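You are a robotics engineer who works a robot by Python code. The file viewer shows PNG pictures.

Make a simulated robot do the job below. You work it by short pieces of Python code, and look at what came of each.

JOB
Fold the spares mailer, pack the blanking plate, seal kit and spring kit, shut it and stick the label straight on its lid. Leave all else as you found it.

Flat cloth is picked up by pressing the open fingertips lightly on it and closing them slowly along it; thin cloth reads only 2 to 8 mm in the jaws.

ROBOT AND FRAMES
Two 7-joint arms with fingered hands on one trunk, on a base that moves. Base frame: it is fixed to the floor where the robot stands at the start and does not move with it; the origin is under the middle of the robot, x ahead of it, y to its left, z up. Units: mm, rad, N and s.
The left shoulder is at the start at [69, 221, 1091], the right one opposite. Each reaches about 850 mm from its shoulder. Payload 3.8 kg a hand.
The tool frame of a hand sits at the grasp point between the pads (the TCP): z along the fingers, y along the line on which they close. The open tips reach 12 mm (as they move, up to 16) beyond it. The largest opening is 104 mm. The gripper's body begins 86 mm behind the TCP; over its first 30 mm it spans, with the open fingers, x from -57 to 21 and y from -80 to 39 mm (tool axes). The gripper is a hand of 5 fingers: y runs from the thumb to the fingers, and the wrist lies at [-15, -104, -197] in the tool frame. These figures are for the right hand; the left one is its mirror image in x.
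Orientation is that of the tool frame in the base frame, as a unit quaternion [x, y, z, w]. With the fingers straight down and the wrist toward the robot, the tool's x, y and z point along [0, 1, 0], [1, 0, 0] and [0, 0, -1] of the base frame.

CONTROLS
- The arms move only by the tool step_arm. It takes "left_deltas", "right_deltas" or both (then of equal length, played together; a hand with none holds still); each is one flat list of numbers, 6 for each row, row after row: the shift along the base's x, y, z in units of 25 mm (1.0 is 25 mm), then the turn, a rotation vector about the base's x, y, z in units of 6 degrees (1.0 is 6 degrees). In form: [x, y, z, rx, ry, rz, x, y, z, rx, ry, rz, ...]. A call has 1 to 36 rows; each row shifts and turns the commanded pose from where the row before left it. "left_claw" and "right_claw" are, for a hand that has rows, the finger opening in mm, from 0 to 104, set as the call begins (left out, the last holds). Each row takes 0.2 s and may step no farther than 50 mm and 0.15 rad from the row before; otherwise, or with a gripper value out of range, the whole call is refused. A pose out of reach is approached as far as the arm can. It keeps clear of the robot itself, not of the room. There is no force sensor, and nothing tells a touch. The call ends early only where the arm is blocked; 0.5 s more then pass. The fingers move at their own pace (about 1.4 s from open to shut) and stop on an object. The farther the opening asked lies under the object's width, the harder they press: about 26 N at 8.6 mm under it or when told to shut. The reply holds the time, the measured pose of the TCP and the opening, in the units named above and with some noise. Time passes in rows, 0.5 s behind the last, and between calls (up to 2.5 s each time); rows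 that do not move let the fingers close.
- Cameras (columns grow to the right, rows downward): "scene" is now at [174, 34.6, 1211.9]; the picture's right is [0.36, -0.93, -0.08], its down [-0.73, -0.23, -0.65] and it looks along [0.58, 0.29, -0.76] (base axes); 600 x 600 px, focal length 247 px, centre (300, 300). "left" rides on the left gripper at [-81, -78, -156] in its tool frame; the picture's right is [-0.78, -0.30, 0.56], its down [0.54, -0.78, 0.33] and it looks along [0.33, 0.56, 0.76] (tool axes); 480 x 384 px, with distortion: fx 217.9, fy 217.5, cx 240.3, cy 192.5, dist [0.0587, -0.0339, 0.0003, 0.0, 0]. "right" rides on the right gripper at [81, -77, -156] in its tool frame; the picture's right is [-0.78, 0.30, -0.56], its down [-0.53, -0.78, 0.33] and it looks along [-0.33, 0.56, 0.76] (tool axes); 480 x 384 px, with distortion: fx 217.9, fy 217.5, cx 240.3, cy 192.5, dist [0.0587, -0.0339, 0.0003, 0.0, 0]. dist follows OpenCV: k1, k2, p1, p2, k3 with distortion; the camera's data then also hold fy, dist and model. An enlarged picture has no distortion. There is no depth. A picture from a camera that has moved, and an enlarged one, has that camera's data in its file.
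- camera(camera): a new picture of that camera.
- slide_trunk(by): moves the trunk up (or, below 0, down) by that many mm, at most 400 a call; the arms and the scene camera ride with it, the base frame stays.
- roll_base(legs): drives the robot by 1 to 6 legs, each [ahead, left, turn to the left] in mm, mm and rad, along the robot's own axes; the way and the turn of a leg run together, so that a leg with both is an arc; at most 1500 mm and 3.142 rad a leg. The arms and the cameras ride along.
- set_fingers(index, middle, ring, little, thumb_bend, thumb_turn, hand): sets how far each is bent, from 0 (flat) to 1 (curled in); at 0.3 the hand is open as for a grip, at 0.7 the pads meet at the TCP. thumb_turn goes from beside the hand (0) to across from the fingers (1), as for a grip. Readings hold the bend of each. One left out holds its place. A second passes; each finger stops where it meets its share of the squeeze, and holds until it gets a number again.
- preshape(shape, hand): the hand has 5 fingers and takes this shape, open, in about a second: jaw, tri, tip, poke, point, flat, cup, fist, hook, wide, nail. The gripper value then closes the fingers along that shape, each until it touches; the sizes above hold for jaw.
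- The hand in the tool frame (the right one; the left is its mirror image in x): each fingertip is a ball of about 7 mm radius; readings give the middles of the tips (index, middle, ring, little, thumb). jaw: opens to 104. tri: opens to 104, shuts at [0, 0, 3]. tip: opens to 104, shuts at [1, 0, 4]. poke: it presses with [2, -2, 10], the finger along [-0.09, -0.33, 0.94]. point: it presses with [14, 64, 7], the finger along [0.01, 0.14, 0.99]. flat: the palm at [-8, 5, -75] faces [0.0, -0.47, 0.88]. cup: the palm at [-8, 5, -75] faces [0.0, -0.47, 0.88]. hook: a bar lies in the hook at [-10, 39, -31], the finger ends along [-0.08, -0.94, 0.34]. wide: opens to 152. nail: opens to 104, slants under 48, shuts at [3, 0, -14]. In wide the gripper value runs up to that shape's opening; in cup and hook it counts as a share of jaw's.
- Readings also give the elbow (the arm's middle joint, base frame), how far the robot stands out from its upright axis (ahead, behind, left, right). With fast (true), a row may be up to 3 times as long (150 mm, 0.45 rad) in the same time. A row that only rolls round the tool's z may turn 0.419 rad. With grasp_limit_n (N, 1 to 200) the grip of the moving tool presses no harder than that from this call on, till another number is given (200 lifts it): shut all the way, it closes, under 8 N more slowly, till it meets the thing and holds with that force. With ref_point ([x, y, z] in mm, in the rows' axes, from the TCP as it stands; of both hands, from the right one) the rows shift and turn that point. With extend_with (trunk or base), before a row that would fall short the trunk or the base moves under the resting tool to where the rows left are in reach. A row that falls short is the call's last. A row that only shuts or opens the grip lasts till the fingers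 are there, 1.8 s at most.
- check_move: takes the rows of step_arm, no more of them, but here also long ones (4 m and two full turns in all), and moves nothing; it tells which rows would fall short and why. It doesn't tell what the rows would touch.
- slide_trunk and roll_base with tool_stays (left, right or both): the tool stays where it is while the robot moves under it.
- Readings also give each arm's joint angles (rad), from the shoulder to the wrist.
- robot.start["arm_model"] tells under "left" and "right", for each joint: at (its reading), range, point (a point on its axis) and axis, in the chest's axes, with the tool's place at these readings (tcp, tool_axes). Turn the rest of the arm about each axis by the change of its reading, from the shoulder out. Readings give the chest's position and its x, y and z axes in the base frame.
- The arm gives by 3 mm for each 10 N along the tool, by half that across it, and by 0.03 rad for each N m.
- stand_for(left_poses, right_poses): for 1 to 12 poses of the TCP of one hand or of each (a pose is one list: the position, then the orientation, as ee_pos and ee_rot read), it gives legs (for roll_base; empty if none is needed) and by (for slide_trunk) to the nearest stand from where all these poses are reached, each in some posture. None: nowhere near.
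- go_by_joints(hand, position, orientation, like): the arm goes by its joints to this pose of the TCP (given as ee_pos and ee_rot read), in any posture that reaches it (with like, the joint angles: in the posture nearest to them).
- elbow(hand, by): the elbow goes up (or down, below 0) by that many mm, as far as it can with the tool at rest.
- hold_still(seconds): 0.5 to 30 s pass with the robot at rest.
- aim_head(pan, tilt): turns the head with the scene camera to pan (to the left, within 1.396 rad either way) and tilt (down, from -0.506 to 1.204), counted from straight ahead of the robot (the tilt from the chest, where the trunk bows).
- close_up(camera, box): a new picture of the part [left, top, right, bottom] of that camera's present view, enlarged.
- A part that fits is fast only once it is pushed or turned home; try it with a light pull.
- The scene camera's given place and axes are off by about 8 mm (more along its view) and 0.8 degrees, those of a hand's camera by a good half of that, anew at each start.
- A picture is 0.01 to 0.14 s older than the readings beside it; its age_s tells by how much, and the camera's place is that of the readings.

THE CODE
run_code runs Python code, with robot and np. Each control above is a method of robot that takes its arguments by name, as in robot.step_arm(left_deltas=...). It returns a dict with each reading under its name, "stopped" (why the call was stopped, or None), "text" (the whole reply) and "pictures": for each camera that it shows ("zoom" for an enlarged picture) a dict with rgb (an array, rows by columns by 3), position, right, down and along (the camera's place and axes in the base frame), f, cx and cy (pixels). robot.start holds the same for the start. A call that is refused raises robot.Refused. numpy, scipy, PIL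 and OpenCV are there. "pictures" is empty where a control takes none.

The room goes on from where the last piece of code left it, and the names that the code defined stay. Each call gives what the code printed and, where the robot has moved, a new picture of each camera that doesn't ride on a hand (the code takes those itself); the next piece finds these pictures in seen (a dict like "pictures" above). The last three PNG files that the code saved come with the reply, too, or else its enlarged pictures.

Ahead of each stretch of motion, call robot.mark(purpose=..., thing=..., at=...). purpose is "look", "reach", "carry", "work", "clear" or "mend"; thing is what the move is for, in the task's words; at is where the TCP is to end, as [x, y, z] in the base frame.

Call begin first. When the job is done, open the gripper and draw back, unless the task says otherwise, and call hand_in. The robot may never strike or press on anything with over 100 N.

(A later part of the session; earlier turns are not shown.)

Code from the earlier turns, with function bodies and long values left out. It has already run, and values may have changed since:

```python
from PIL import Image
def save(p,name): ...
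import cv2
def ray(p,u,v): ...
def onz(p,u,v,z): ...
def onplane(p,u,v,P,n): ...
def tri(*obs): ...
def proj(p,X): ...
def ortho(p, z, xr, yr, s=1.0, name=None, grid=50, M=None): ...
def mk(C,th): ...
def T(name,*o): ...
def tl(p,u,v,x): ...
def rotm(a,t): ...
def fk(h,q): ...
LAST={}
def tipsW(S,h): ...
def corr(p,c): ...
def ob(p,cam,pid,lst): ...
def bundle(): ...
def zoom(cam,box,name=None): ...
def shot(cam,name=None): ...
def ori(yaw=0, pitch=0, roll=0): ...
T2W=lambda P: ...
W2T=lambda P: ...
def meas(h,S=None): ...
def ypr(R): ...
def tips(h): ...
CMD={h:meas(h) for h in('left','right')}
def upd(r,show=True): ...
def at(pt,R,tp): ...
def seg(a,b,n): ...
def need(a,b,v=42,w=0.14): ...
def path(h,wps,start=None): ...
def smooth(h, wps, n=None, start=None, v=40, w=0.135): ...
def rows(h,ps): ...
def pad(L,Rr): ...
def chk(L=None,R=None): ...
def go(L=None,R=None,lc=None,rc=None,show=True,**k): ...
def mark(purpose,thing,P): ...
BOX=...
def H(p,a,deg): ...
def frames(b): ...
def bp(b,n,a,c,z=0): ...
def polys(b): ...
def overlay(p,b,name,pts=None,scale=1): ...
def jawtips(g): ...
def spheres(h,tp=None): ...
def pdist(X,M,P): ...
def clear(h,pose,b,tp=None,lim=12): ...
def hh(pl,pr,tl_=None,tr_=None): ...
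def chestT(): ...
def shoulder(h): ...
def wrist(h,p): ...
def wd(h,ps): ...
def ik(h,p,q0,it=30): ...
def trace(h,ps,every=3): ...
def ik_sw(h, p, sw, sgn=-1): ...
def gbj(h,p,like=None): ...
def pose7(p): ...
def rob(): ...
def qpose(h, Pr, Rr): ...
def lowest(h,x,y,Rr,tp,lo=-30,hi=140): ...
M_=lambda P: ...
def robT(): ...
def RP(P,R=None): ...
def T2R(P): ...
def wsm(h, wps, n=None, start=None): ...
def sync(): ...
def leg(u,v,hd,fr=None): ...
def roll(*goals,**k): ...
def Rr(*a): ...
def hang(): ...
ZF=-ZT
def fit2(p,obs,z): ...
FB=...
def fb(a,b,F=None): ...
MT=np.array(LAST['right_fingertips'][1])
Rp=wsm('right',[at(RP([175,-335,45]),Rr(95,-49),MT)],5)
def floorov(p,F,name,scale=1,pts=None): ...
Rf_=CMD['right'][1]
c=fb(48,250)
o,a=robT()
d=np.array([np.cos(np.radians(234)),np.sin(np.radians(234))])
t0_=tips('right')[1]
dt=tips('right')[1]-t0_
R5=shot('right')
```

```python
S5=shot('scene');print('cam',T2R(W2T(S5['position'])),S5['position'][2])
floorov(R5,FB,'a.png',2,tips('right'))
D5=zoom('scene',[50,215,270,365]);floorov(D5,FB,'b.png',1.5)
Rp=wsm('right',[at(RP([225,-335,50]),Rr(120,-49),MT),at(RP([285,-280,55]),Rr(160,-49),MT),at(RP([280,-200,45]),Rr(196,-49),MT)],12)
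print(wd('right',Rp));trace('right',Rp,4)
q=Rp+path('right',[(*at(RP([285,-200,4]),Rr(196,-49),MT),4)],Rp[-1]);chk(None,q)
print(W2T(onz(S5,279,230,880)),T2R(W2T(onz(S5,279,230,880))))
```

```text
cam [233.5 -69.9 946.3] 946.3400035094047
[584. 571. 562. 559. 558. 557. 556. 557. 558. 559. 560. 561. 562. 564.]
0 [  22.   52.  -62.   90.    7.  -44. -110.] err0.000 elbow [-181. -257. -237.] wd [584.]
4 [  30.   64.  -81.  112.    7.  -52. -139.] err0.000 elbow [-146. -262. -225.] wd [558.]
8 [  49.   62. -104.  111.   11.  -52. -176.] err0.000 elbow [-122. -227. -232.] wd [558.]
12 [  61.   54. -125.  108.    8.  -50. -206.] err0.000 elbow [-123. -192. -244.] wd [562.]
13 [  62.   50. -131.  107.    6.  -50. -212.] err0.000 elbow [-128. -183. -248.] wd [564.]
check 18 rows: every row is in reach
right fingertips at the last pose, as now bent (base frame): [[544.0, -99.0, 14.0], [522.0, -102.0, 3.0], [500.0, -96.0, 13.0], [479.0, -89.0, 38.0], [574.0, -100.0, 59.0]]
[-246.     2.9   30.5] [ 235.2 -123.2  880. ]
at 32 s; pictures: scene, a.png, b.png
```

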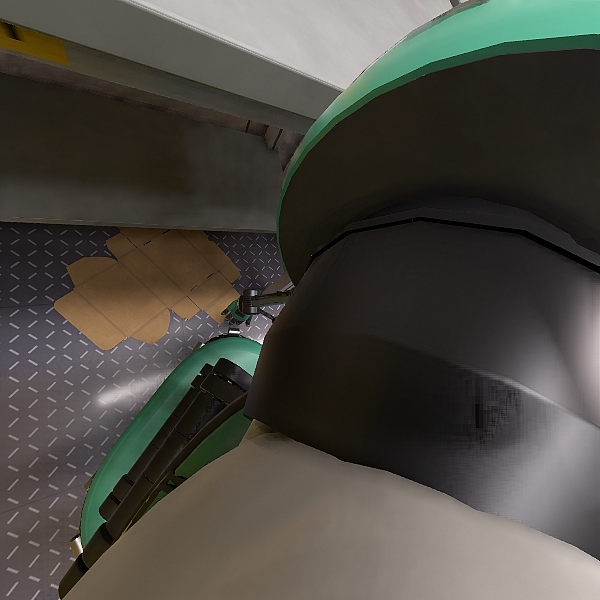

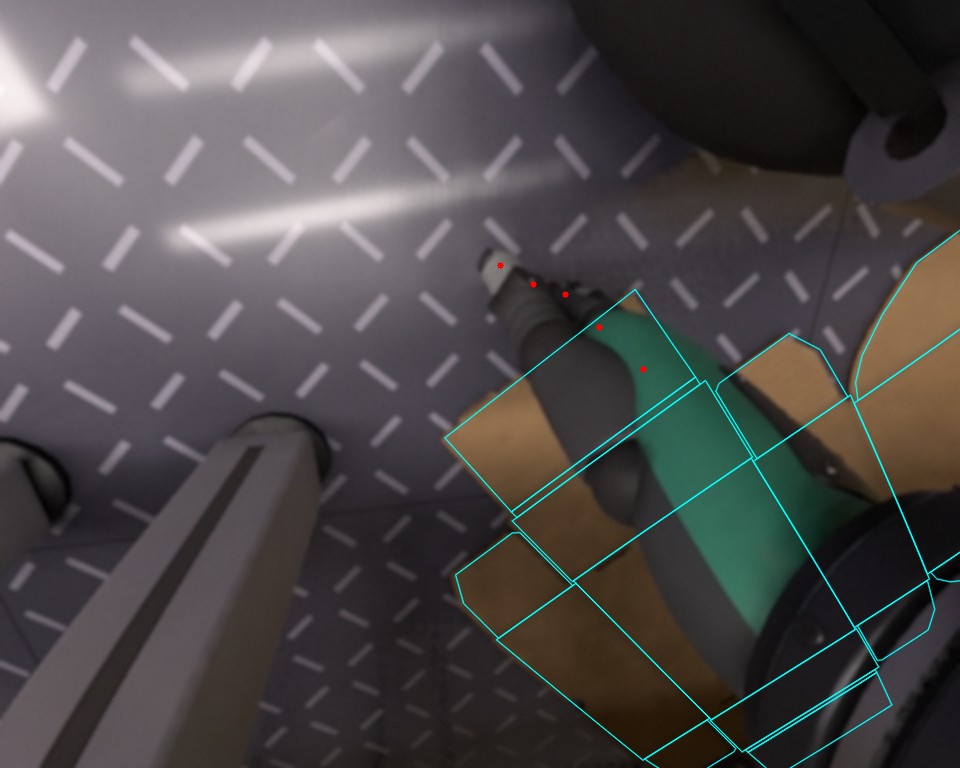

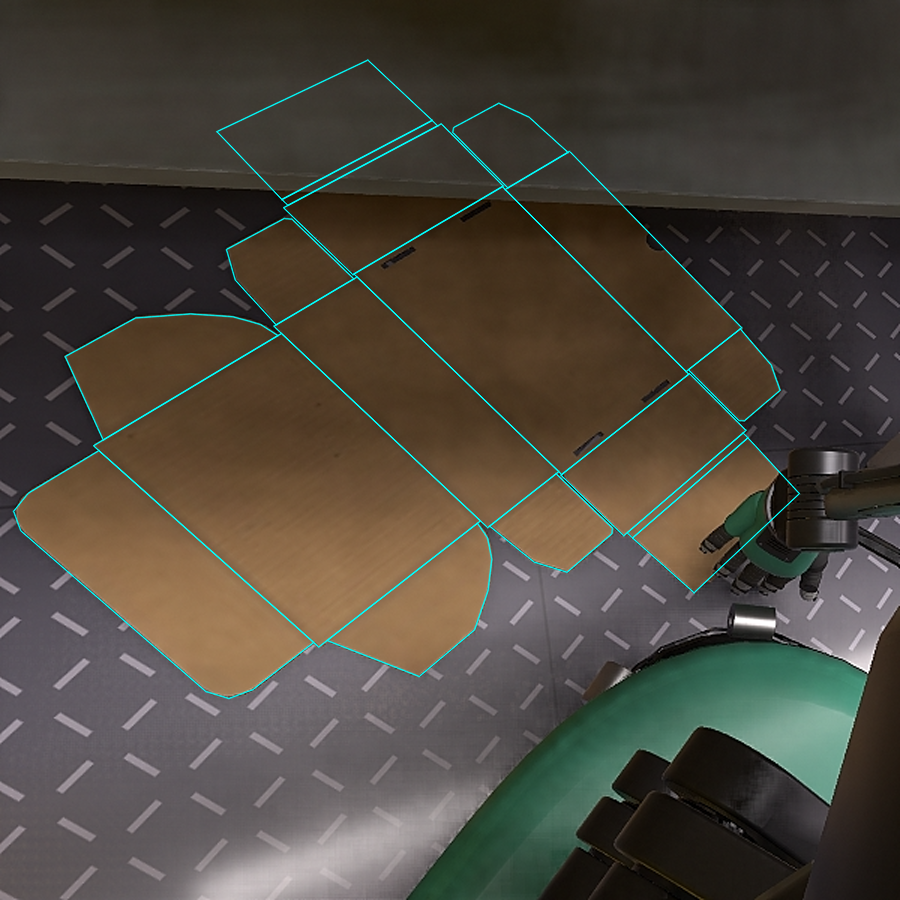

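```python
mark('mend','side flap of the fallen blank',[-107,-196,ZF+60])
go(None,Rp)
hd=20;a=np.radians(hd);c=fb(12,274+14);tr=T2R(tips('right')[1]);print(tr)
o=c-285*np.array([np.cos(a),np.sin(a)])-200*np.array([np.sin(a),-np.cos(a)]);print(c,o)
roll((o[0],o[1],hd));print(tips('right'),shoulder('right'),LAST['right_fingertips'])
R5=shot('right');floorov(R5,FB,'a.png',2,tips('right'))
```

```text
t 35.9 stopped None
  left [-554.5  304.1 -475.4] [ 45.4 -14.8   0.4] err [ 0.2  0.  -0.1] grip 103.8 elbow [-797.5   75.7  -87.6]
  right [-111.6   49.4 -737.1] [-118.5  -49.     0.1] err [-1.   0.2  0.2] grip 0.0 elbow [-125.9 -180.6 -245.6]
[ 278.6 -198.6   45.1]
[-112.7 -200.4] [-448.9 -109.9]
t 37.6 stopped None
  left [-335.3  260.8 -474.7] [ 20.  -14.8   0.3] err [0. 0. 0.] grip 103.8 elbow [-652.5  159.1  -83.5]
  right [ -44.9 -158.9 -738.4] [-143.9  -49.     0.2] err [0. 0. 0.] grip 0.0 elbow [-156.1 -360.5 -242.7]
robot [-450.7 -108.8] 19.8 [399.0, 388.0, 382.0, 409.0]
[[ -99.5 -213.6 -794.5]
 [-119.5 -199.2 -805.7]
 [-130.6 -179.6 -796.4]
 [-140.4 -159.8 -771.9]
 [ -80.  -235.4 -750.1]] [-228.2 -264.    20.4] [[12.1, 92.4, -20.7], [-11.4, 105.9, -19.2], [-33.7, 97.2, -23.5], [-55.4, 76.2, -36.8], [41.2, 57.0, -47.6]]
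at 38 s; pictures: scene, a.png
```

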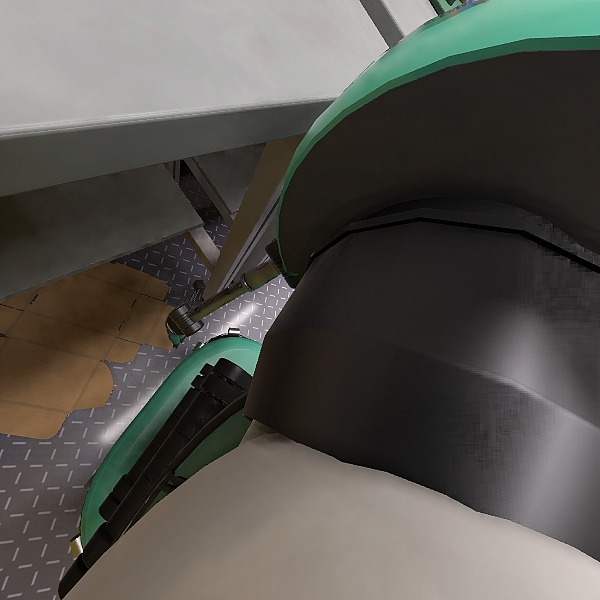

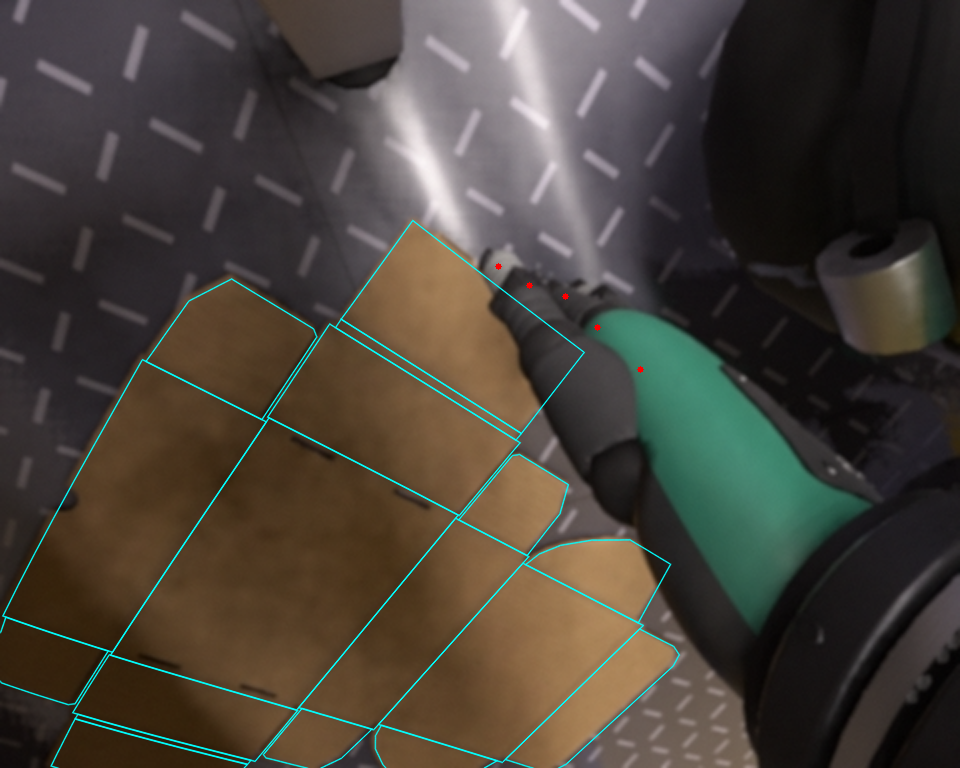

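```python
MT=np.array(LAST['right_fingertips'][1]);Rf_=ori(FB[2]+90,-49)
P=lambda v,z:[*fb(12,v),ZF+z]
go(None,path('right',[(*at(P(286,14),Rf_,MT),2),(*at(P(285,6.3),Rf_,MT),2),(*at(P(277.5,6.0),Rf_,MT),2)]))
print(tips('right')[1]-P(274,0),LAST['right_fingertips'][1])
r=upd(robot.set_fingers(middle=0.55,hand='right'));print(tips('right')-[0,0,ZF],LAST['right_fingertips'],LAST['right_bend'])
R5=shot('right');floorov(R5,FB,'a.png',2,tips('right'))
D5=zoom('scene',[100,260,220,380],'b.png')
```

```text
t 39.3 stopped None
  left [-335.8  260.6 -474.4] [ 20.  -14.8   0.5] err [-0.5 -0.2  0.3] grip 103.8 elbow [-654.7  158.6  -85.4]
  right [ -31.8 -154.3 -775.3] [-143.5  -49.     0.1] err [-1.9 -0.8  0.9] grip 0.0 elbow [-156.9 -304.3 -261.8]
[-5.3 -4.   6.6] [-10.9, 106.8, -19.9]
t 40.6 stopped None
  left [-335.7  260.7 -474.5] [ 20.  -14.8   0.5] err [-0.4 -0.1  0.2] grip 103.8 elbow [-654.7  158.6  -85.4]
  right [ -31.8 -154.5 -775.2] [-143.5  -49.     0.1] err [-1.9 -1.1  1. ] grip 38.6 elbow [-157.5 -303.3 -262.3]
[[ -85.9 -209.6   18.1]
 [ -87.8 -182.4   10.3]
 [-117.3 -175.8   16.3]
 [-127.2 -156.1   40.9]
 [ -66.3 -231.2   62.5]] [[12.1, 92.4, -20.7], [-10.9, 88.7, -4.5], [-33.7, 97.2, -23.5], [-55.4, 76.2, -36.8], [41.2, 57.0, -47.6]] [0.01, 0.12, 0.0, 0.0, 0.32, 0.0]
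at 41 s; pictures: scene, a.png, b.png
```

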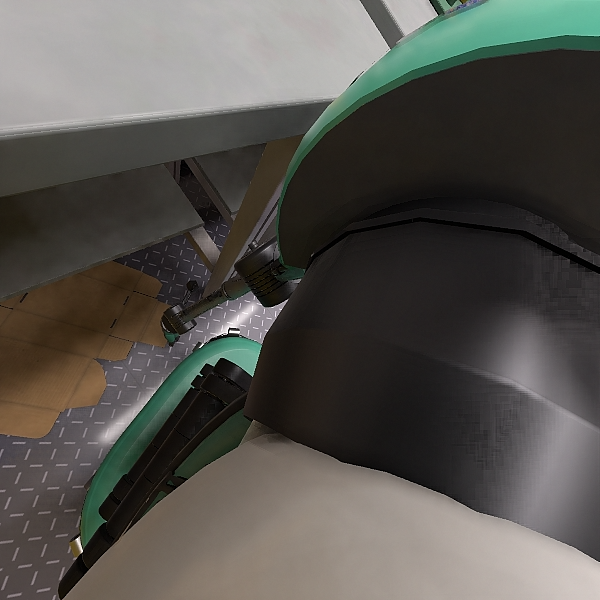

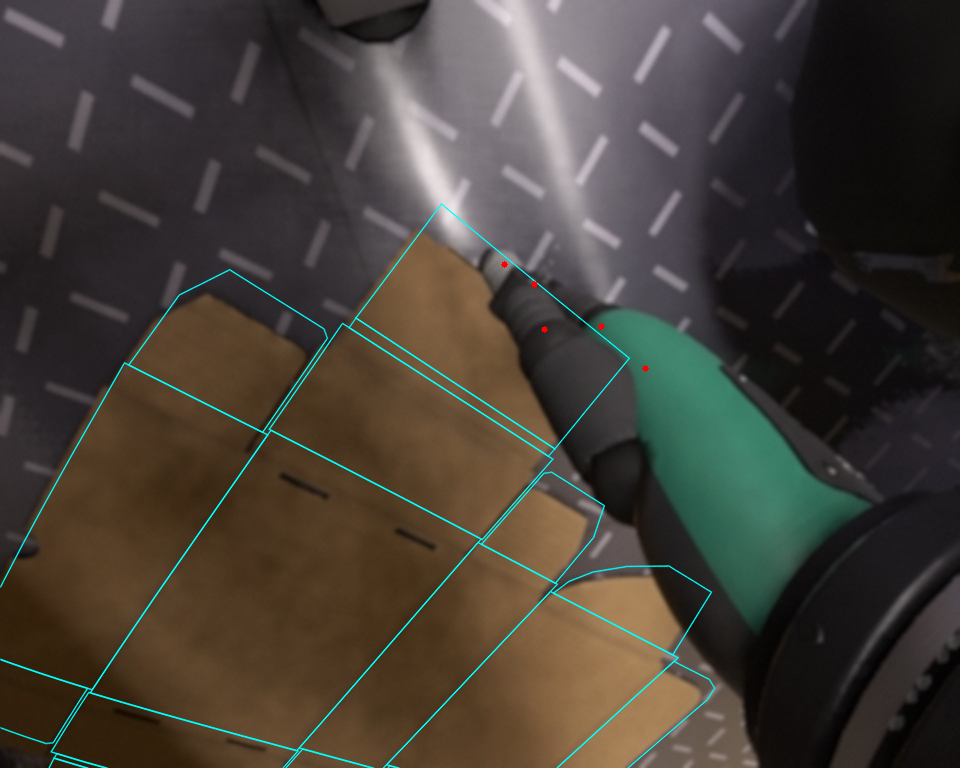

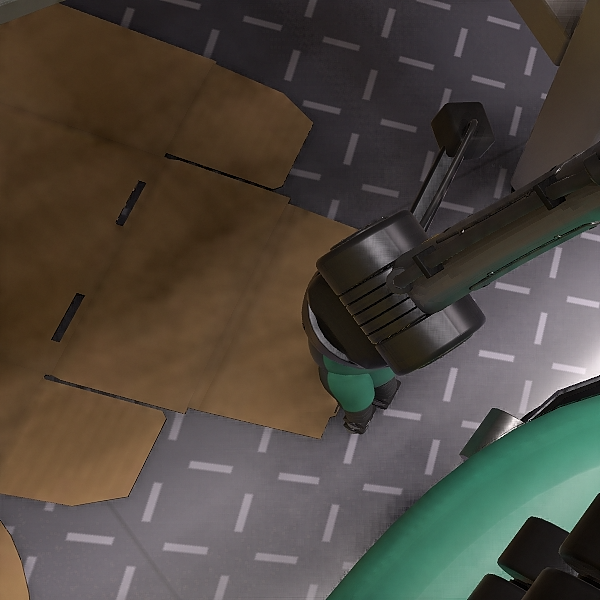

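```python
r=robot.camera(camera='right');print(r['text'][:900]);
G4=zoom('right',[170,90,310,202],'a.png');G5=zoom('right',[100,190,260,318],'b.png');D6=zoom('scene',[100,280,200,380],'c.png')
```

```text
taken
at 41 s; pictures: a.png, b.png, c.png
```

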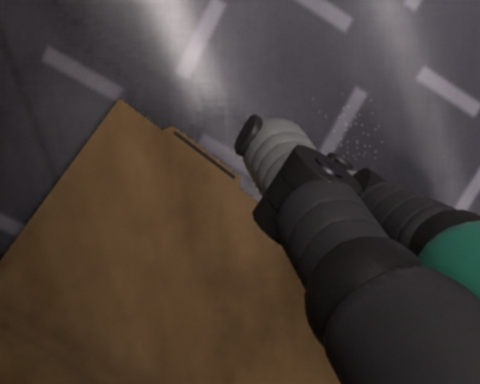

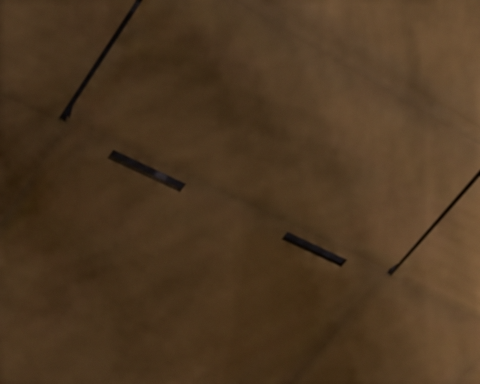

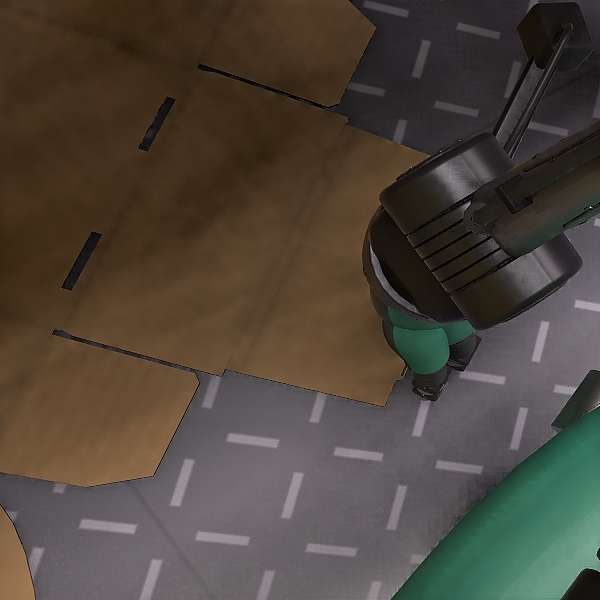

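```python
F1=fit2(G5,[('Ls1',146,171),('Ls2',314,249),((-77,116),64,118),((77,116),391,273)],ZF+2.7)
F2=fit2(D6,[('Ls1',156,124),('Ls2',81,261),('Lbe',153,475),('LeF',376,28),((77,116),53,331),((-77,116),199,66)],ZF+2.7)
for z in(2.7,8,14): print(z,W2T(onz(G4,121,99,z))[:2]-fb(-70,274,F2),W2T(onz(D6,385,406,z))[:2]-fb(70,274,F2))
def ib(P,F):
    t=np.radians(F[2]);d=np.array(P)[...,:2]-F[:2];return d@np.array([[np.cos(t),-np.sin(t)],[np.sin(t),np.cos(t)]])
r=upd(robot.hold_still(seconds=0.5));print(LAST['right_bend'],LAST['right_fingertips'][1],ib(tips('right')[1],F2),tips('right')[1][2]-ZF)
```

```text
fit [143.4 -26.9] 127.3 scale1.005 res [1.  0.9 0.9 1.2]
fit [143.7 -24.9] 127.1 scale0.999 res [0.4 0.3 0.7 0.3 0.4 0.7]
2.7 [-0.2 -0.6] [ 0.6 -0.6]
8 [-0.3 -0.9] [ 0.1 -0.4]
14 [-0.4 -1.3] [-0.5 -0.2]
t 41.5 stopped None
  left [-335.7  260.7 -474.4] [ 20.  -14.8   0.5] err [-0.4 -0.1  0.3] grip 103.8 elbow [-654.7  158.6  -85.4]
  right [ -31.5 -154.2 -775.2] [-143.5  -49.     0.1] err [-1.5 -0.8  1. ] grip 38.5 elbow [-157.9 -302.3 -264.5]
[0.01, 0.18, 0.0, 0.0, 0.33, 0.05] [-11.3, 78.8, 0.9] [ 14.5 268.6] 14.21706005431679
at 41 s; pictures: scene
```

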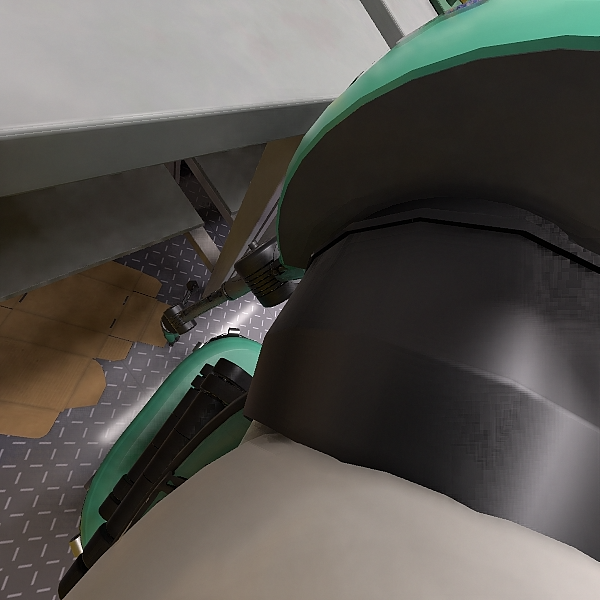

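```python
G4=zoom('right',[170,90,310,202],'a.png');G5=zoom('right',[100,190,260,318],'b.png');D6=zoom('scene',[100,280,200,380],'c.png')
```

```text
at 41 s; pictures: a.png, b.png, c.png
```

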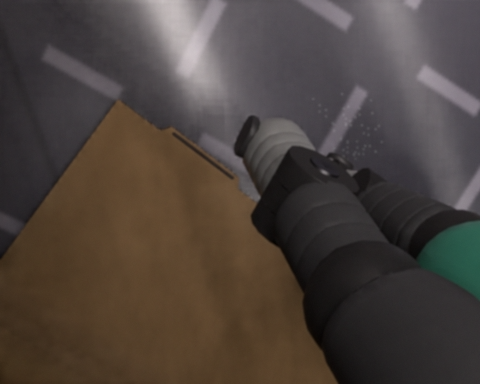

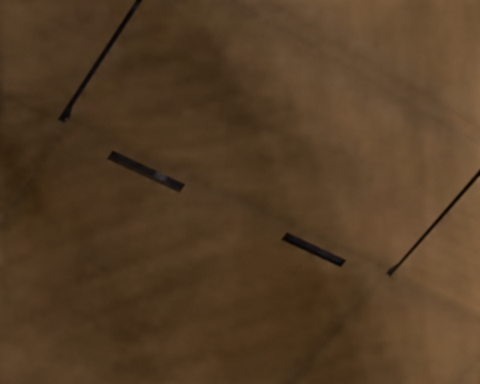

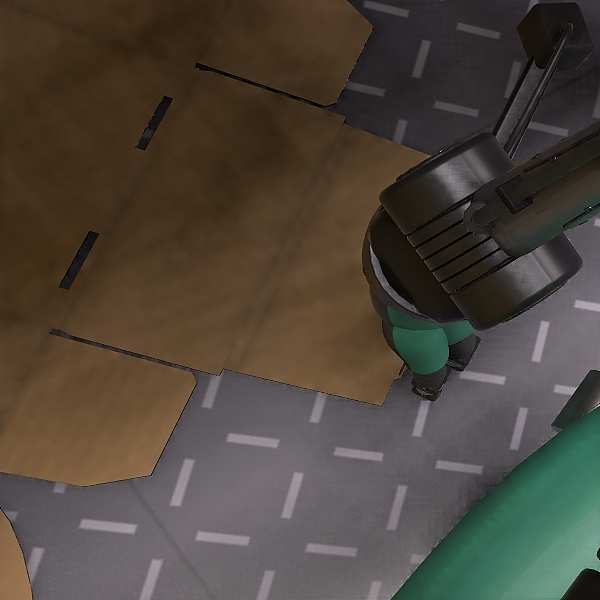

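```python
FB=fit2(D6,[('Ls1',153.5,123),('Ls2',79,260),('Lbe',150,475),('LeF',373,28),((77,116),50,330),((-77,116),197,65)],ZF+2.7)
MTL=MT*[-1,1,1]
mark('mend','fallen mailer blank',[*fb(225,80),ZF+70])
P0,R0c=CMD['right']
go(None,path('right',[(P0+[0,0,38],R0c,2)]),show=False)
upd(robot.preshape(shape='flat',hand='right'),False);upd(robot.preshape(shape='flat',hand='left'),False);print(LAST['right_fingertips'],LAST['left_fingertips'])
Rp=wsm('right',[at(RP([298,-182,45]),Rr(217,-42),MT)],8)
Lp=wsm('left',[at(RP([300,330,290]),Rr(-70,-40),MTL),at(RP([340,230,130]),Rr(-130,-45),MTL),at(RP([335,120,45]),Rr(-180,-45),MTL)],12)
print(wd('left',Lp),wd('right',Rp));trace('left',Lp,6)
q=Lp+path('left',[(*at(RP([337,117,2]),Rr(-180,-45),MTL),4)],Lp[-1]);r=chk(q,Rp)
```

```text
fit [144.7 -24.2] 127.1 scale0.998 res [0.4 0.1 0.5 0.9 0.3 0.9]
[[12.1, 92.4, -21.2], [-11.9, 105.9, -18.8], [-33.7, 97.2, -23.5], [-55.4, 76.2, -36.8], [39.0, 57.0, -47.1]] [[-11.6, 92.7, -21.1], [10.7, 104.5, -16.3], [32.2, 94.5, -20.3], [52.9, 71.0, -31.1], [-49.4, 51.6, -45.6]]
[304. 312. 321. 329. 336. 344. 351. 358. 365. 372. 383. 398. 416. 437. 459. 481. 500. 515. 530. 544. 557. 571. 583. 595.] [570. 572. 573. 574. 576. 577. 579. 581.]
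0 [-73.  44.  31. 232.  45. -75.  -1.] err0.000 elbow [-650.  194.  -84.] wd [304.]
6 [-66. 102.  24. 214.  67. -85. -41.] err0.000 elbow [-584.  346.  -59.] wd [351.]
12 [   6.  104.  -46.  187.   54.  -98. -100.] err0.000 elbow [-509.  366. -133.] wd [416.]
18 [  54.   57.  -91.  130.   26.  -86. -166.] err0.000 elbow [-410.  288. -238.] wd [530.]
23 [  74.   22. -120.   79.   23.  -63. -213.] err0.000 elbow [-327.  208. -263.] wd [595.]
check 28 rows: left hand would fall short: row 28 (row 28: the arm is stretched; short by 11.0 mm and 0.0 rad; no clear posture reaches the last pose from here; with extend_with the robot looks for a place from which the rows are in reach)
left fingertips at the last pose, as now bent (base frame): [[455.0, 40.0, 13.0], [465.0, 20.0, 2.0], [481.0, 5.0, 11.0], [501.0, -5.0, 35.0], [441.0, 77.0, 59.0]]
right fingertips at the last pose, as now bent (base frame): [[645.0, -238.0, 56.0], [621.0, -241.0, 46.0], [600.0, -232.0, 56.0], [581.0, -220.0, 79.0], [674.0, -236.0, 99.0]]
at 44 s; pictures: scene
```

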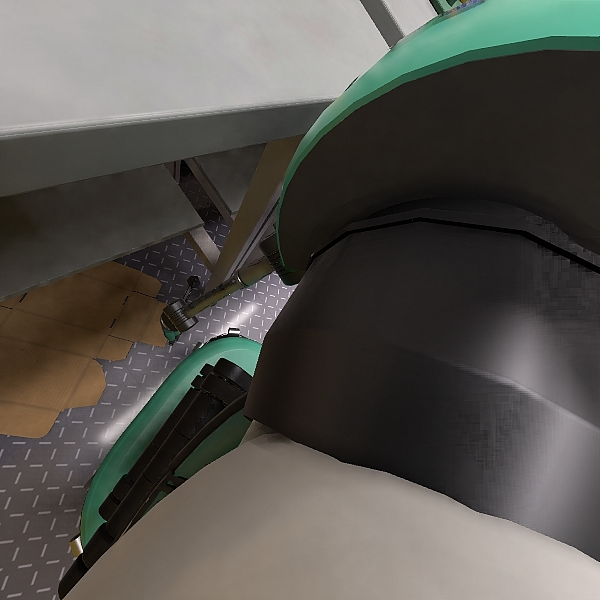

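```python
MTL=np.array([11,105.8,-19.]);MT=np.array([-11.4,106,-19.])
Lp=wsm('left',[at(RP([345,250,220]),Rr(-15,-30),MTL),at(RP([335,125,45]),Rr(-30,-37),MTL)],10)
q=Lp+path('left',[(*at(RP([335,120,1]),Rr(-30,-37),MTL),4)],Lp[-1]);print(wd('left',q));r=chk(q,Rp)
if 'fall short' not in r['text']:
    go(Lp,Rp)
    roll((-394,-12,0))
    upd(robot.aim_head(pan=-0.5,tilt=0.95),False)
    print(ib(tips('left')[1],FB),ib(tips('right')[1],FB),LAST['left_fingertips'][1])
    L5=shot('left');floorov(L5,FB,'a.png',2,tips('left'));R5=shot('right');floorov(R5,FB,'b.png',2,tips('right'))
```

```text
[323. 350. 377. 405. 433. 461. 488. 516. 545. 574. 585. 595. 606. 617.]
check 14 rows: left hand would fall short: row 10, 11, 12, 13, 14 (row 10: the arm would meet the robot's body; short by 25.0 mm and 0.035 rad; no clear posture reaches the last pose from here; with extend_with the robot looks for a place from which the rows are in reach)
left fingertips at the last pose, as now bent (base frame): [[454.0, -5.0, 11.0], [457.0, 18.0, 1.0], [449.0, 38.0, 9.0], [433.0, 57.0, 31.0], [442.0, -45.0, 54.0]]
right fingertips at the last pose, as now bent (base frame): [[645.0, -238.0, 56.0], [621.0, -241.0, 46.0], [600.0, -232.0, 56.0], [581.0, -220.0, 79.0], [674.0, -236.0, 99.0]]
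at 44 s; pictures: scene
```

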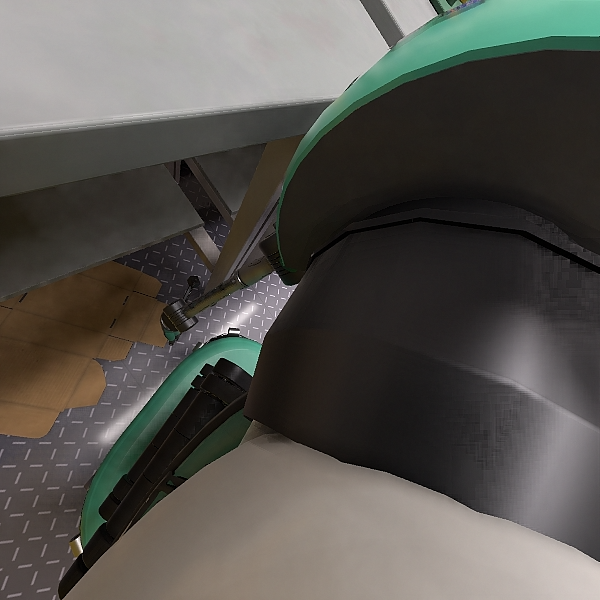

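```python
def tilt(Rm,az,deg):
    # lean so that the tip leads toward azimuth az (table frame)
    a=np.radians(az);return rotm([np.sin(a),-np.cos(a),0],np.radians(deg))@Rm
hd=np.degrees(robT()[1])
for yaw in(20,0,-10,-120,-180):
  for tl_ in(11,6):
    Rg=tilt(Rr(yaw,-49),hd-30,tl_)
    mid=[at(RP([355,250,220]),Rr(yaw/2,-30),MTL)]
    Lp=wsm('left',mid+[at(RP([335,125,45]),Rg,MTL)],10)
    q=Lp+path('left',[(*at(RP([335,120,2]),Rg,MTL),4)],Lp[-1]);print(yaw,tl_,wd('left',q[-1:]),len(q),robot.check_move(left_deltas=rows('left',q))['text'].split('\n')[0][:130])
```

```text
20 11 [616.] 14 left hand would fall short: row 10, 11, 12, 13, 14 (row 10: the arm would meet the robot's body; short by 38.0 mm and 0.052 rad; n
20 6 [618.] 14 left hand would fall short: row 10, 11, 12, 13, 14 (row 10: the arm would meet the robot's body; short by 12.0 mm and 0.017 rad; n
0 11 [616.] 14 left hand would fall short: row 10, 11, 12, 13, 14 (row 10: the arm would meet the robot's body; short by 24.0 mm and 0.017 rad; n
0 6 [618.] 14 left hand would fall short: row 12, 13, 14 (row 12: the arm would meet the robot's body; short by 7.0 mm and 0.0 rad; no clear pos
-10 11 [616.] 14 left hand would fall short: row 10, 11, 12, 13, 14 (row 10: the arm would meet the robot's body; short by 15.0 mm and 0.017 rad; n
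-10 6 [618.] 14 left hand would fall short: row 13, 14 (row 13: the arm would meet the robot's body; short by 9.0 mm and 0.0 rad; no clear posture
-120 11 [617.] 20 left hand would fall short: row 20 (row 20: the arm would meet the robot's body; short by 6.0 mm and 0.0 rad; no clear posture rea
-120 6 [620.] 20 every row is in reach
-180 11 [617.] 28 left hand would fall short: row 27, 28 (row 27: the arm would meet the robot's body; short by 4.0 mm and 0.0 rad; no clear posture
-180 6 [620.] 28 every row is in reach
at 44 s; pictures: scene
```

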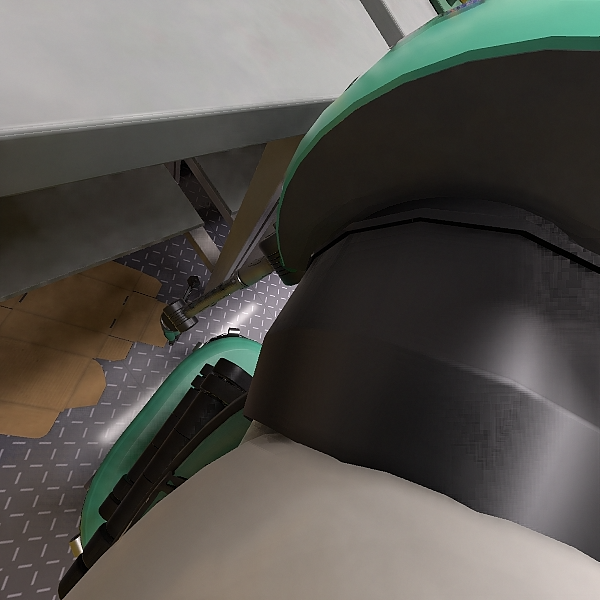

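```python
Rg=tilt(Rr(-120,-49),hd-30,6)
Lp=wsm('left',[at(RP([355,260,220]),Rr(-60,-30),MTL),at(RP([333,130,45]),Rg,MTL)],10)
Rp=wsm('right',[at(RP([292,-185,45]),Rr(217,-46),MT)],8)
d=np.array([np.cos(np.radians(37)),np.sin(np.radians(37))])
q=Rp+path('right',[(*at(RP([*(np.array([302,-176])+s*d),h]),Rr(217,p),MT),n) for s,h,p,n in[(-5,6,-46,3),(6,6,-46,1),(10,25,-54,1),(18,50,-62,1),(28,72,-68,1),(65,125,-75,2)]],Rp[-1])
print(wd('right',q));r=chk(Lp+path('left',[(*at(RP([333,128,2]),Rg,MTL),4)],Lp[-1]),q)
if 'fall short' not in r['text']:
    go(Lp,Rp)
    roll((-390,-12,0))
    upd(robot.aim_head(pan=-0.5,tilt=0.95),False)
    print(ib(tips('left')[1],FB),ib(tips('right')[1],FB),LAST['left_fingertips'][1])
    L5=shot('left');floorov(L5,FB,'a.png',2,tips('left'));R5=shot('right');floorov(R5,FB,'b.png',2,tips('right'))
```

```text
[569. 570. 570. 570. 570. 571. 571. 571. 585. 598. 611. 614. 587. 562. 545. 525. 506.]
check 20 rows: every row is in reach
left fingertips at the last pose, as now bent (base frame): [[428.0, 26.0, 11.0], [452.0, 26.0, 2.0], [471.0, 32.0, 14.0], [488.0, 42.0, 40.0], [385.0, 29.0, 53.0]]
right fingertips at the last pose, as now bent (base frame): [[658.0, -175.0, 139.0], [636.0, -171.0, 126.0], [614.0, -168.0, 136.0], [591.0, -169.0, 160.0], [682.0, -197.0, 181.0]]
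t 47.0 stopped stopped in row 9 (right hand): the arm was blocked; the commanded pose is now the measured one
  left [-294.1  309.4 -574.6] [-30.5 -28.2   1.4] err [-109.2   97.   164. ] grip 0.0 elbow [-549.5  325.7 -147.5]
  right [ -60.3 -129.1 -742.5] [-126.5  -46.2   -0.1] err [ -4.4 -12.8  -1.1] grip 0.0 elbow [-146.6 -344.8 -246.6]
STOPPED t: 47.0
left_ee_pos: [286.6, 161.0, 274.9]
left_ee_rot: [0.753, 0.611, -0.145, -0.196]
left_grip_width: 0.0
left_shape: flat
left_bend: [0.01, 0.0, 0.0, 0.02, 0.7, 0.0]
left_fingertips: [[-11.6, 92.7, -21.1], [9.6, 106.5, -19.6], [32.8, 98.0, -24.1], [53.9, 73.1, -32.8], [-41.1, 57.0, -47.4]]
left_joint angles: [-0.143, 0.883, -0.211, 1.868, 0.649, -0.826, -0.489]
left_elbow: [39.7, 93.5, 702.0]
right_ee_pos: [650.0, -178.0, 107.0]
right_ee_rot: [0.909, -0.14, 0.059, -0.388]
right_grip_width: 0.
Traceback (most recent call last):
  File "code45", line 8, in <module>
    go(Lp,Rp)
    ~~^^^^^^^
  File "code17", line 80, in go
    raise RuntimeError('stopped')
RuntimeError: stopped
at 47 s; pictures: scene
```

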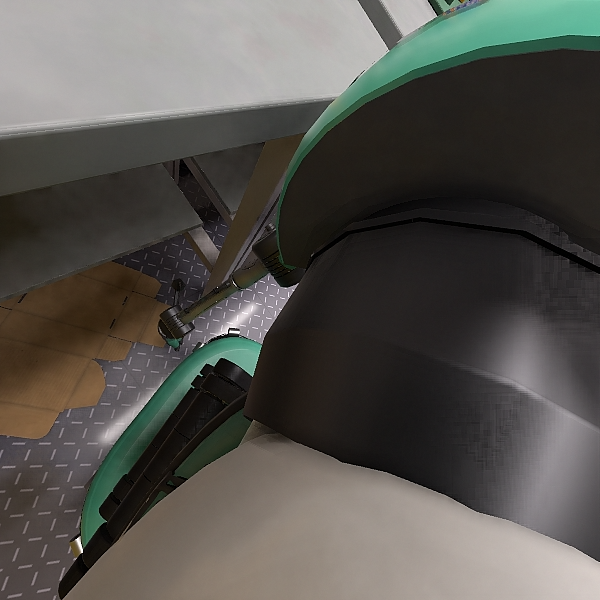

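```python
D7=zoom('scene',[170,190,320,340],'a.png');print(LAST['right_joint angles'],LAST['right_fingertips'],tips('right'),W2T(LAST['right_elbow']),shoulder('right'),robT())
print(meas('right')[0],ypr(meas('right')[1]))
shot('left','b.png');shot('right','c.png');
```

```text
[0.712, 0.461, -1.431, 1.023, 0.244, -0.492, -2.487] [[11.1, 93.1, -21.1], [-11.9, 105.9, -18.8], [-33.7, 97.2, -23.5], [-55.4, 76.2, -36.8], [39.0, 57.0, -47.1]] [[ -98.7 -199.8 -795.1]
 [-121.5 -191.9 -805.9]
 [-137.5 -176.9 -796.4]
 [-152.  -160.  -772. ]
 [ -72.5 -211.4 -751.1]] [-146.6 -344.8 -246.6] [-229.4 -265.8   21.2] (array([-449.8, -106.9, -849.5]), np.float64(0.3466421128690831))
[ -60.3 -129.1 -742.5] [-126.5  -46.2   -0.1]
at 47 s; pictures: a.png, b.png, c.png
```

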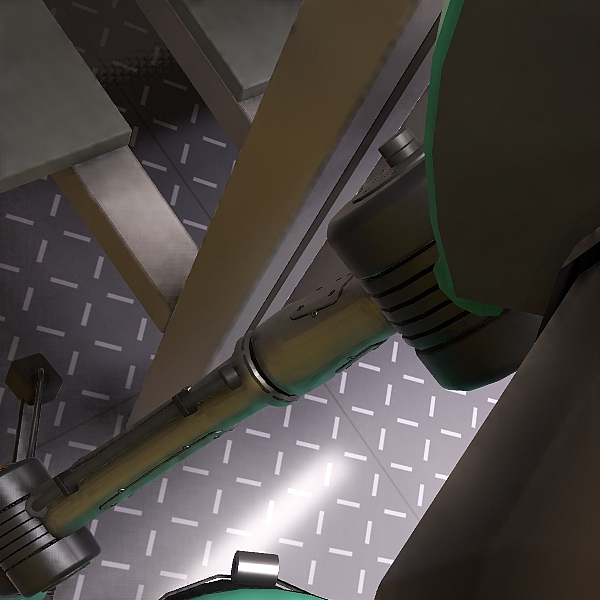

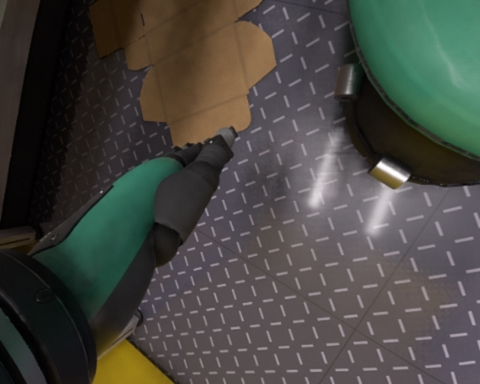

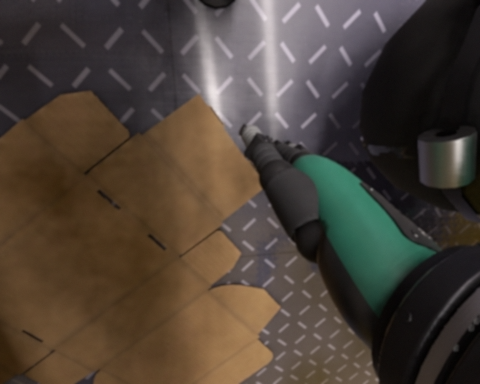

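```python
roll((-440,40,5),(-392,70,0))
print(W2T(LAST['right_elbow']))
HP=fb(283,47);print(HP,T2R([*HP,0]),T2R([*fb(12,280),0]))
Rg=tilt(ori(-120,-49),-30,6)
Lp=wsm('left',[at([*HP,ZF+45],Rg,MTL)],10)
Rs=lambda p:ori(FB[2]+90,p)
Rp=wsm('right',[at([*fb(12,290),ZF+35],Rs(-46),MT)],8)
E=lambda s,h,p:at([*fb(12,280-s),ZF+h],Rs(p),MT)
q=Rp+path('right',[(*E(s,h,p),n) for s,h,p,n in[(-5,6,-46,3),(6,6,-46,1),(10,25,-54,1),(18,50,-62,1),(28,72,-68,1),(65,125,-75,2)]],Rp[-1])
print(wd('right',q));r=chk(Lp+path('left',[(*at([*HP,ZF+2],Rg,MTL),4)],Lp[-1]),q)
if 'fall short' not in r['text']:
    go(Lp,Rp)
    upd(robot.aim_head(pan=-0.6,tilt=0.95),False)
    print(ib(tips('left')[1],FB),ib(tips('right')[1],FB),LAST['left_fingertips'][1])
    L5=shot('left');floorov(L5,FB,'a.png',2,tips('left'));R5=shot('right');floorov(R5,FB,'b.png',2,tips('right'))
```

```text
t 49.4 stopped None
  left [-104.1  409.7 -575.1] [-50.5 -28.2   1.3] err [0. 0. 0.] grip 0.0 elbow [-334.2  510.5 -144.6]
  right [ -32.2  -84.  -742.2] [-146.4  -46.3    0.1] err [0. 0. 0.] grip 0.0 elbow [-189.5 -257.8 -247.1]
robot [-392.8   69. ] -0.2 [398.0, 353.0, 520.0, 395.0]
[-189.5 -257.8 -247.1]
[-63.4 173.3] [328.9 105.7 849.5] [ 308.  -251.1  849.5]
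[572. 573. 574. 576. 577. 579. 581. 583. 592. 602. 611. 614. 589. 566. 550. 531. 512.]
check 17 rows: every row is in reach
left fingertips at the last pose, as now bent (base frame): [[528.0, 119.0, 11.0], [548.0, 107.0, 3.0], [570.0, 105.0, 14.0], [590.0, 111.0, 41.0], [495.0, 129.0, 52.0]]
right fingertips at the last pose, as now bent (base frame): [[699.0, -194.0, 138.0], [680.0, -183.0, 125.0], [660.0, -173.0, 135.0], [638.0, -167.0, 158.0], [714.0, -223.0, 179.0]]
t 52.1 stopped None
  left [ -36.1  253.4 -737.9] [-113.1  -48.7    9.2] err [ 1.  -1.4  0.7] grip 0.0 elbow [-223.6  332.7 -270.5]
  right [ -17.  -146.  -752.4] [-143.   -46.1   -0.1] err [ 0.3 -0.1 -1. ] grip 0.0 elbow [-166.8 -275.5 -239.2]
[282.7  48.3] [ 12.3 289.6] [9.6, 106.5, -19.6]
at 53 s; pictures: scene, a.png, b.png
```

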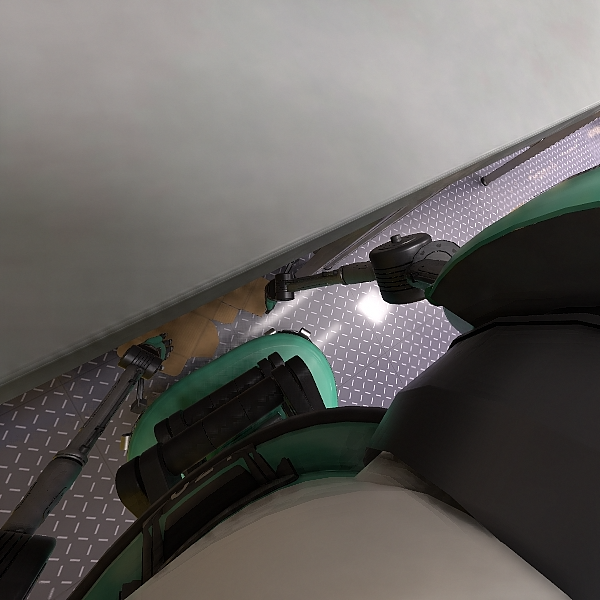

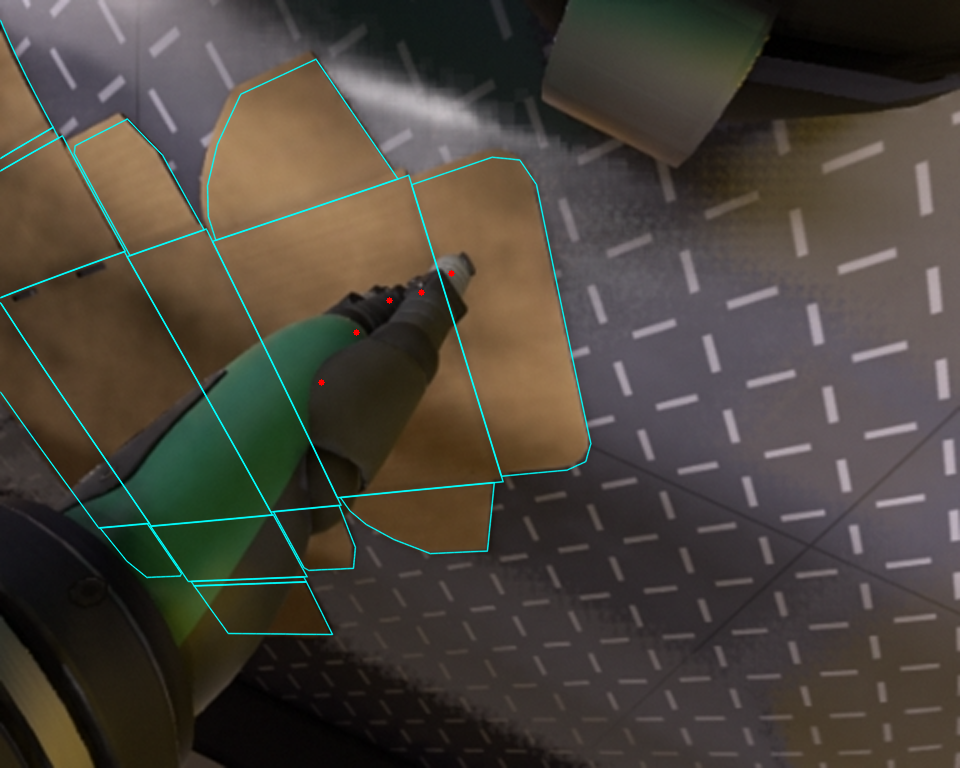

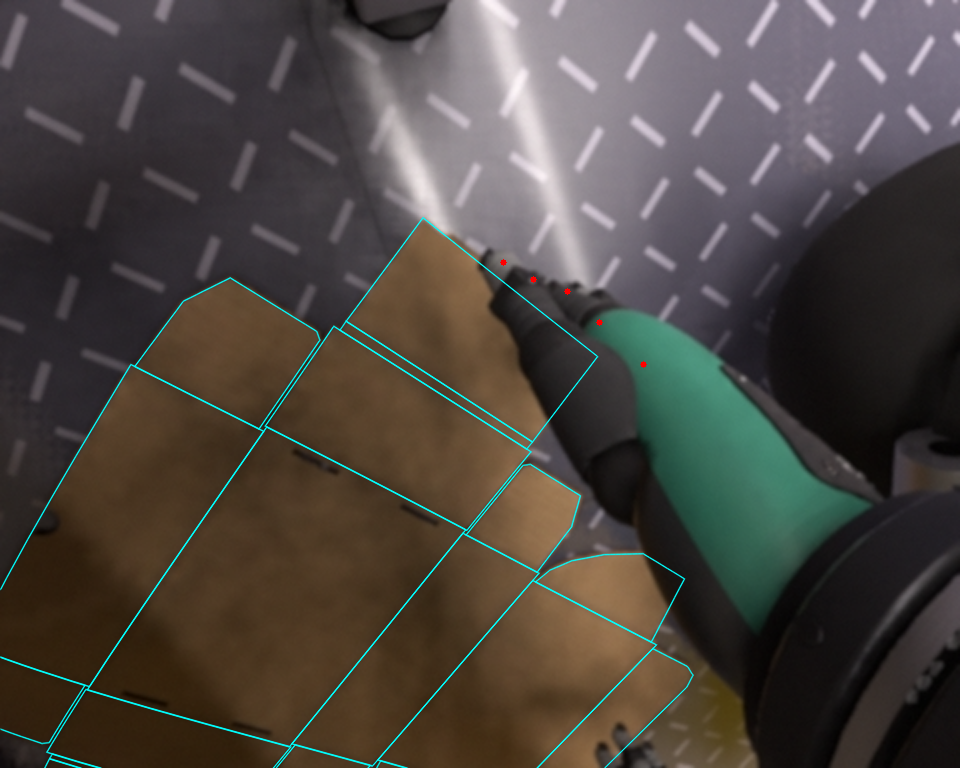

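```python
mark('mend','side flap of the fallen blank',E(28,72,-68)[0])
go(path('left',[(*at([*HP,ZF+14],Rg,MTL),2),(*at([*HP,ZF+2.5],Rg,MTL),2)]),path('right',[(*E(-6,13,-46),2),(*E(-5,6,-46),2),(*E(5,6,-46),2)]))
print(ib(tips('left')[1],FB),tips('left')[1][2]-ZF,LAST['left_fingertips'][1],ib(tips('right')[1],FB),tips('right')[1][2]-ZF,LAST['right_fingertips'][1])
R5=shot('right');floorov(R5,FB,'a.png',2,tips('right'));L5=shot('left');floorov(L5,FB,'b.png',2,tips('left'))
```

```text
t 54.9 stopped stopped in row 6 (left hand): the arm was blocked; the commanded pose is now the measured one
  left [ -35.2  247.3 -781.6] [-112.9  -43.5    9.5] err [ 1.9 -7.5 -0.5] grip 0.0 elbow [-185.8  279.7 -267.7]
  right [ -13.4 -140.1 -780.5] [-143.2  -45.5   -0.2] err [-8.1 -3.3 -0.1] grip 0.0 elbow [-146.9 -218.8 -248.8]
STOPPED t: 54.9
left_ee_pos: [551.6, 186.2, 67.9]
left_ee_rot: [0.924, -0.063, 0.09, -0.366]
left_grip_width: 0.0
left_shape: flat
left_bend: [0.01, 0.0, 0.0, 0.02, 0.7, 0.0]
left_fingertips: [[-11.6, 92.7, -21.1], [11.4, 106.6, -21.0], [32.8, 98.0, -24.1], [54.3, 73.7, -33.6], [-41.1, 57.0, -47.4]]
left_joint angles: [0.658, 0.056, -0.929, 0.475, -0.065, -0.442, -1.089]
left_elbow: [398.7, 168.0, 581.8]
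right_ee_pos: [697.9, -173.2, 69.0]
right_ee_rot: [0.882, -0.271, 0.112, -0.37]
right_grip_width: 0.
Traceback (most recent call last):
  File "code48", line 2, in <module>
    go(path('left',[(*at([*HP,ZF+14],Rg,MTL),2),(*at([*HP,ZF+2.5],Rg,MTL),2)]),path('right',[(*E(-6,13,-46),2),(*E(-5,6,-46),2),(*E(5,6,-46),2)]))
    ~~^^^^^^^^^^^^^^^^^^^^^^^^^^^^^^^^^^^^^^^^^^^^^^^^^^^^^^^^^^^^^^^^^^^^^^^^^^^^^^^^^^^^^^^^^^^^^^^^^^^^^^^^^^^^^^^^^^^^^^^^^^^^^^^^^^^^^^^^^^^^
  File "code17", line 80, in go
    raise RuntimeError('stopped')
RuntimeError: stopped
at 55 s; pictures: scene
```

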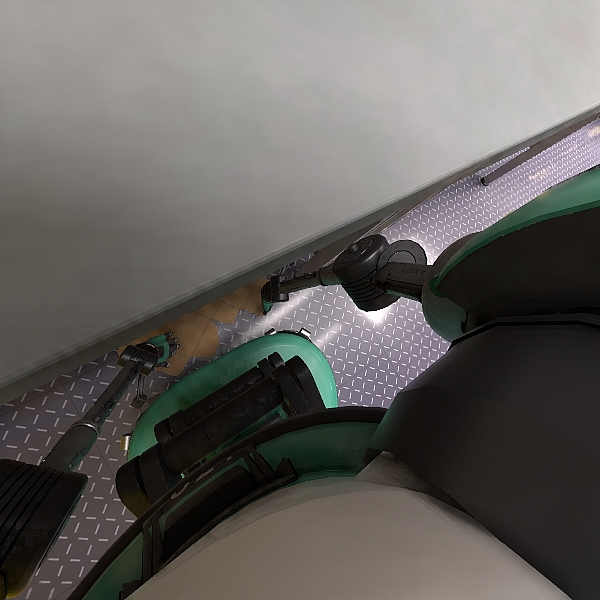

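```python
print(ib(tips('left')[1],FB),tips('left')[:3,2]-ZF,LAST['left_fingertips'][1],ib(tips('right')[1],FB),tips('right')[1][2]-ZF,LAST['right_fingertips'][1],wd('left',[CMD['left']]),wd('right',[CMD['right']]))
R5=shot('right');floorov(R5,FB,'a.png',2,tips('right'));L5=shot('left');floorov(L5,FB,'b.png',2,tips('left'))
```

```text
[271.9  56.5] [17.8 11.  21.7] [11.4, 106.6, -21.0] [ 13.4 283.2] 6.734021976221243 [-10.2, 105.5, -18.4] [615.] [610.]
at 55 s; pictures: a.png, b.png
```

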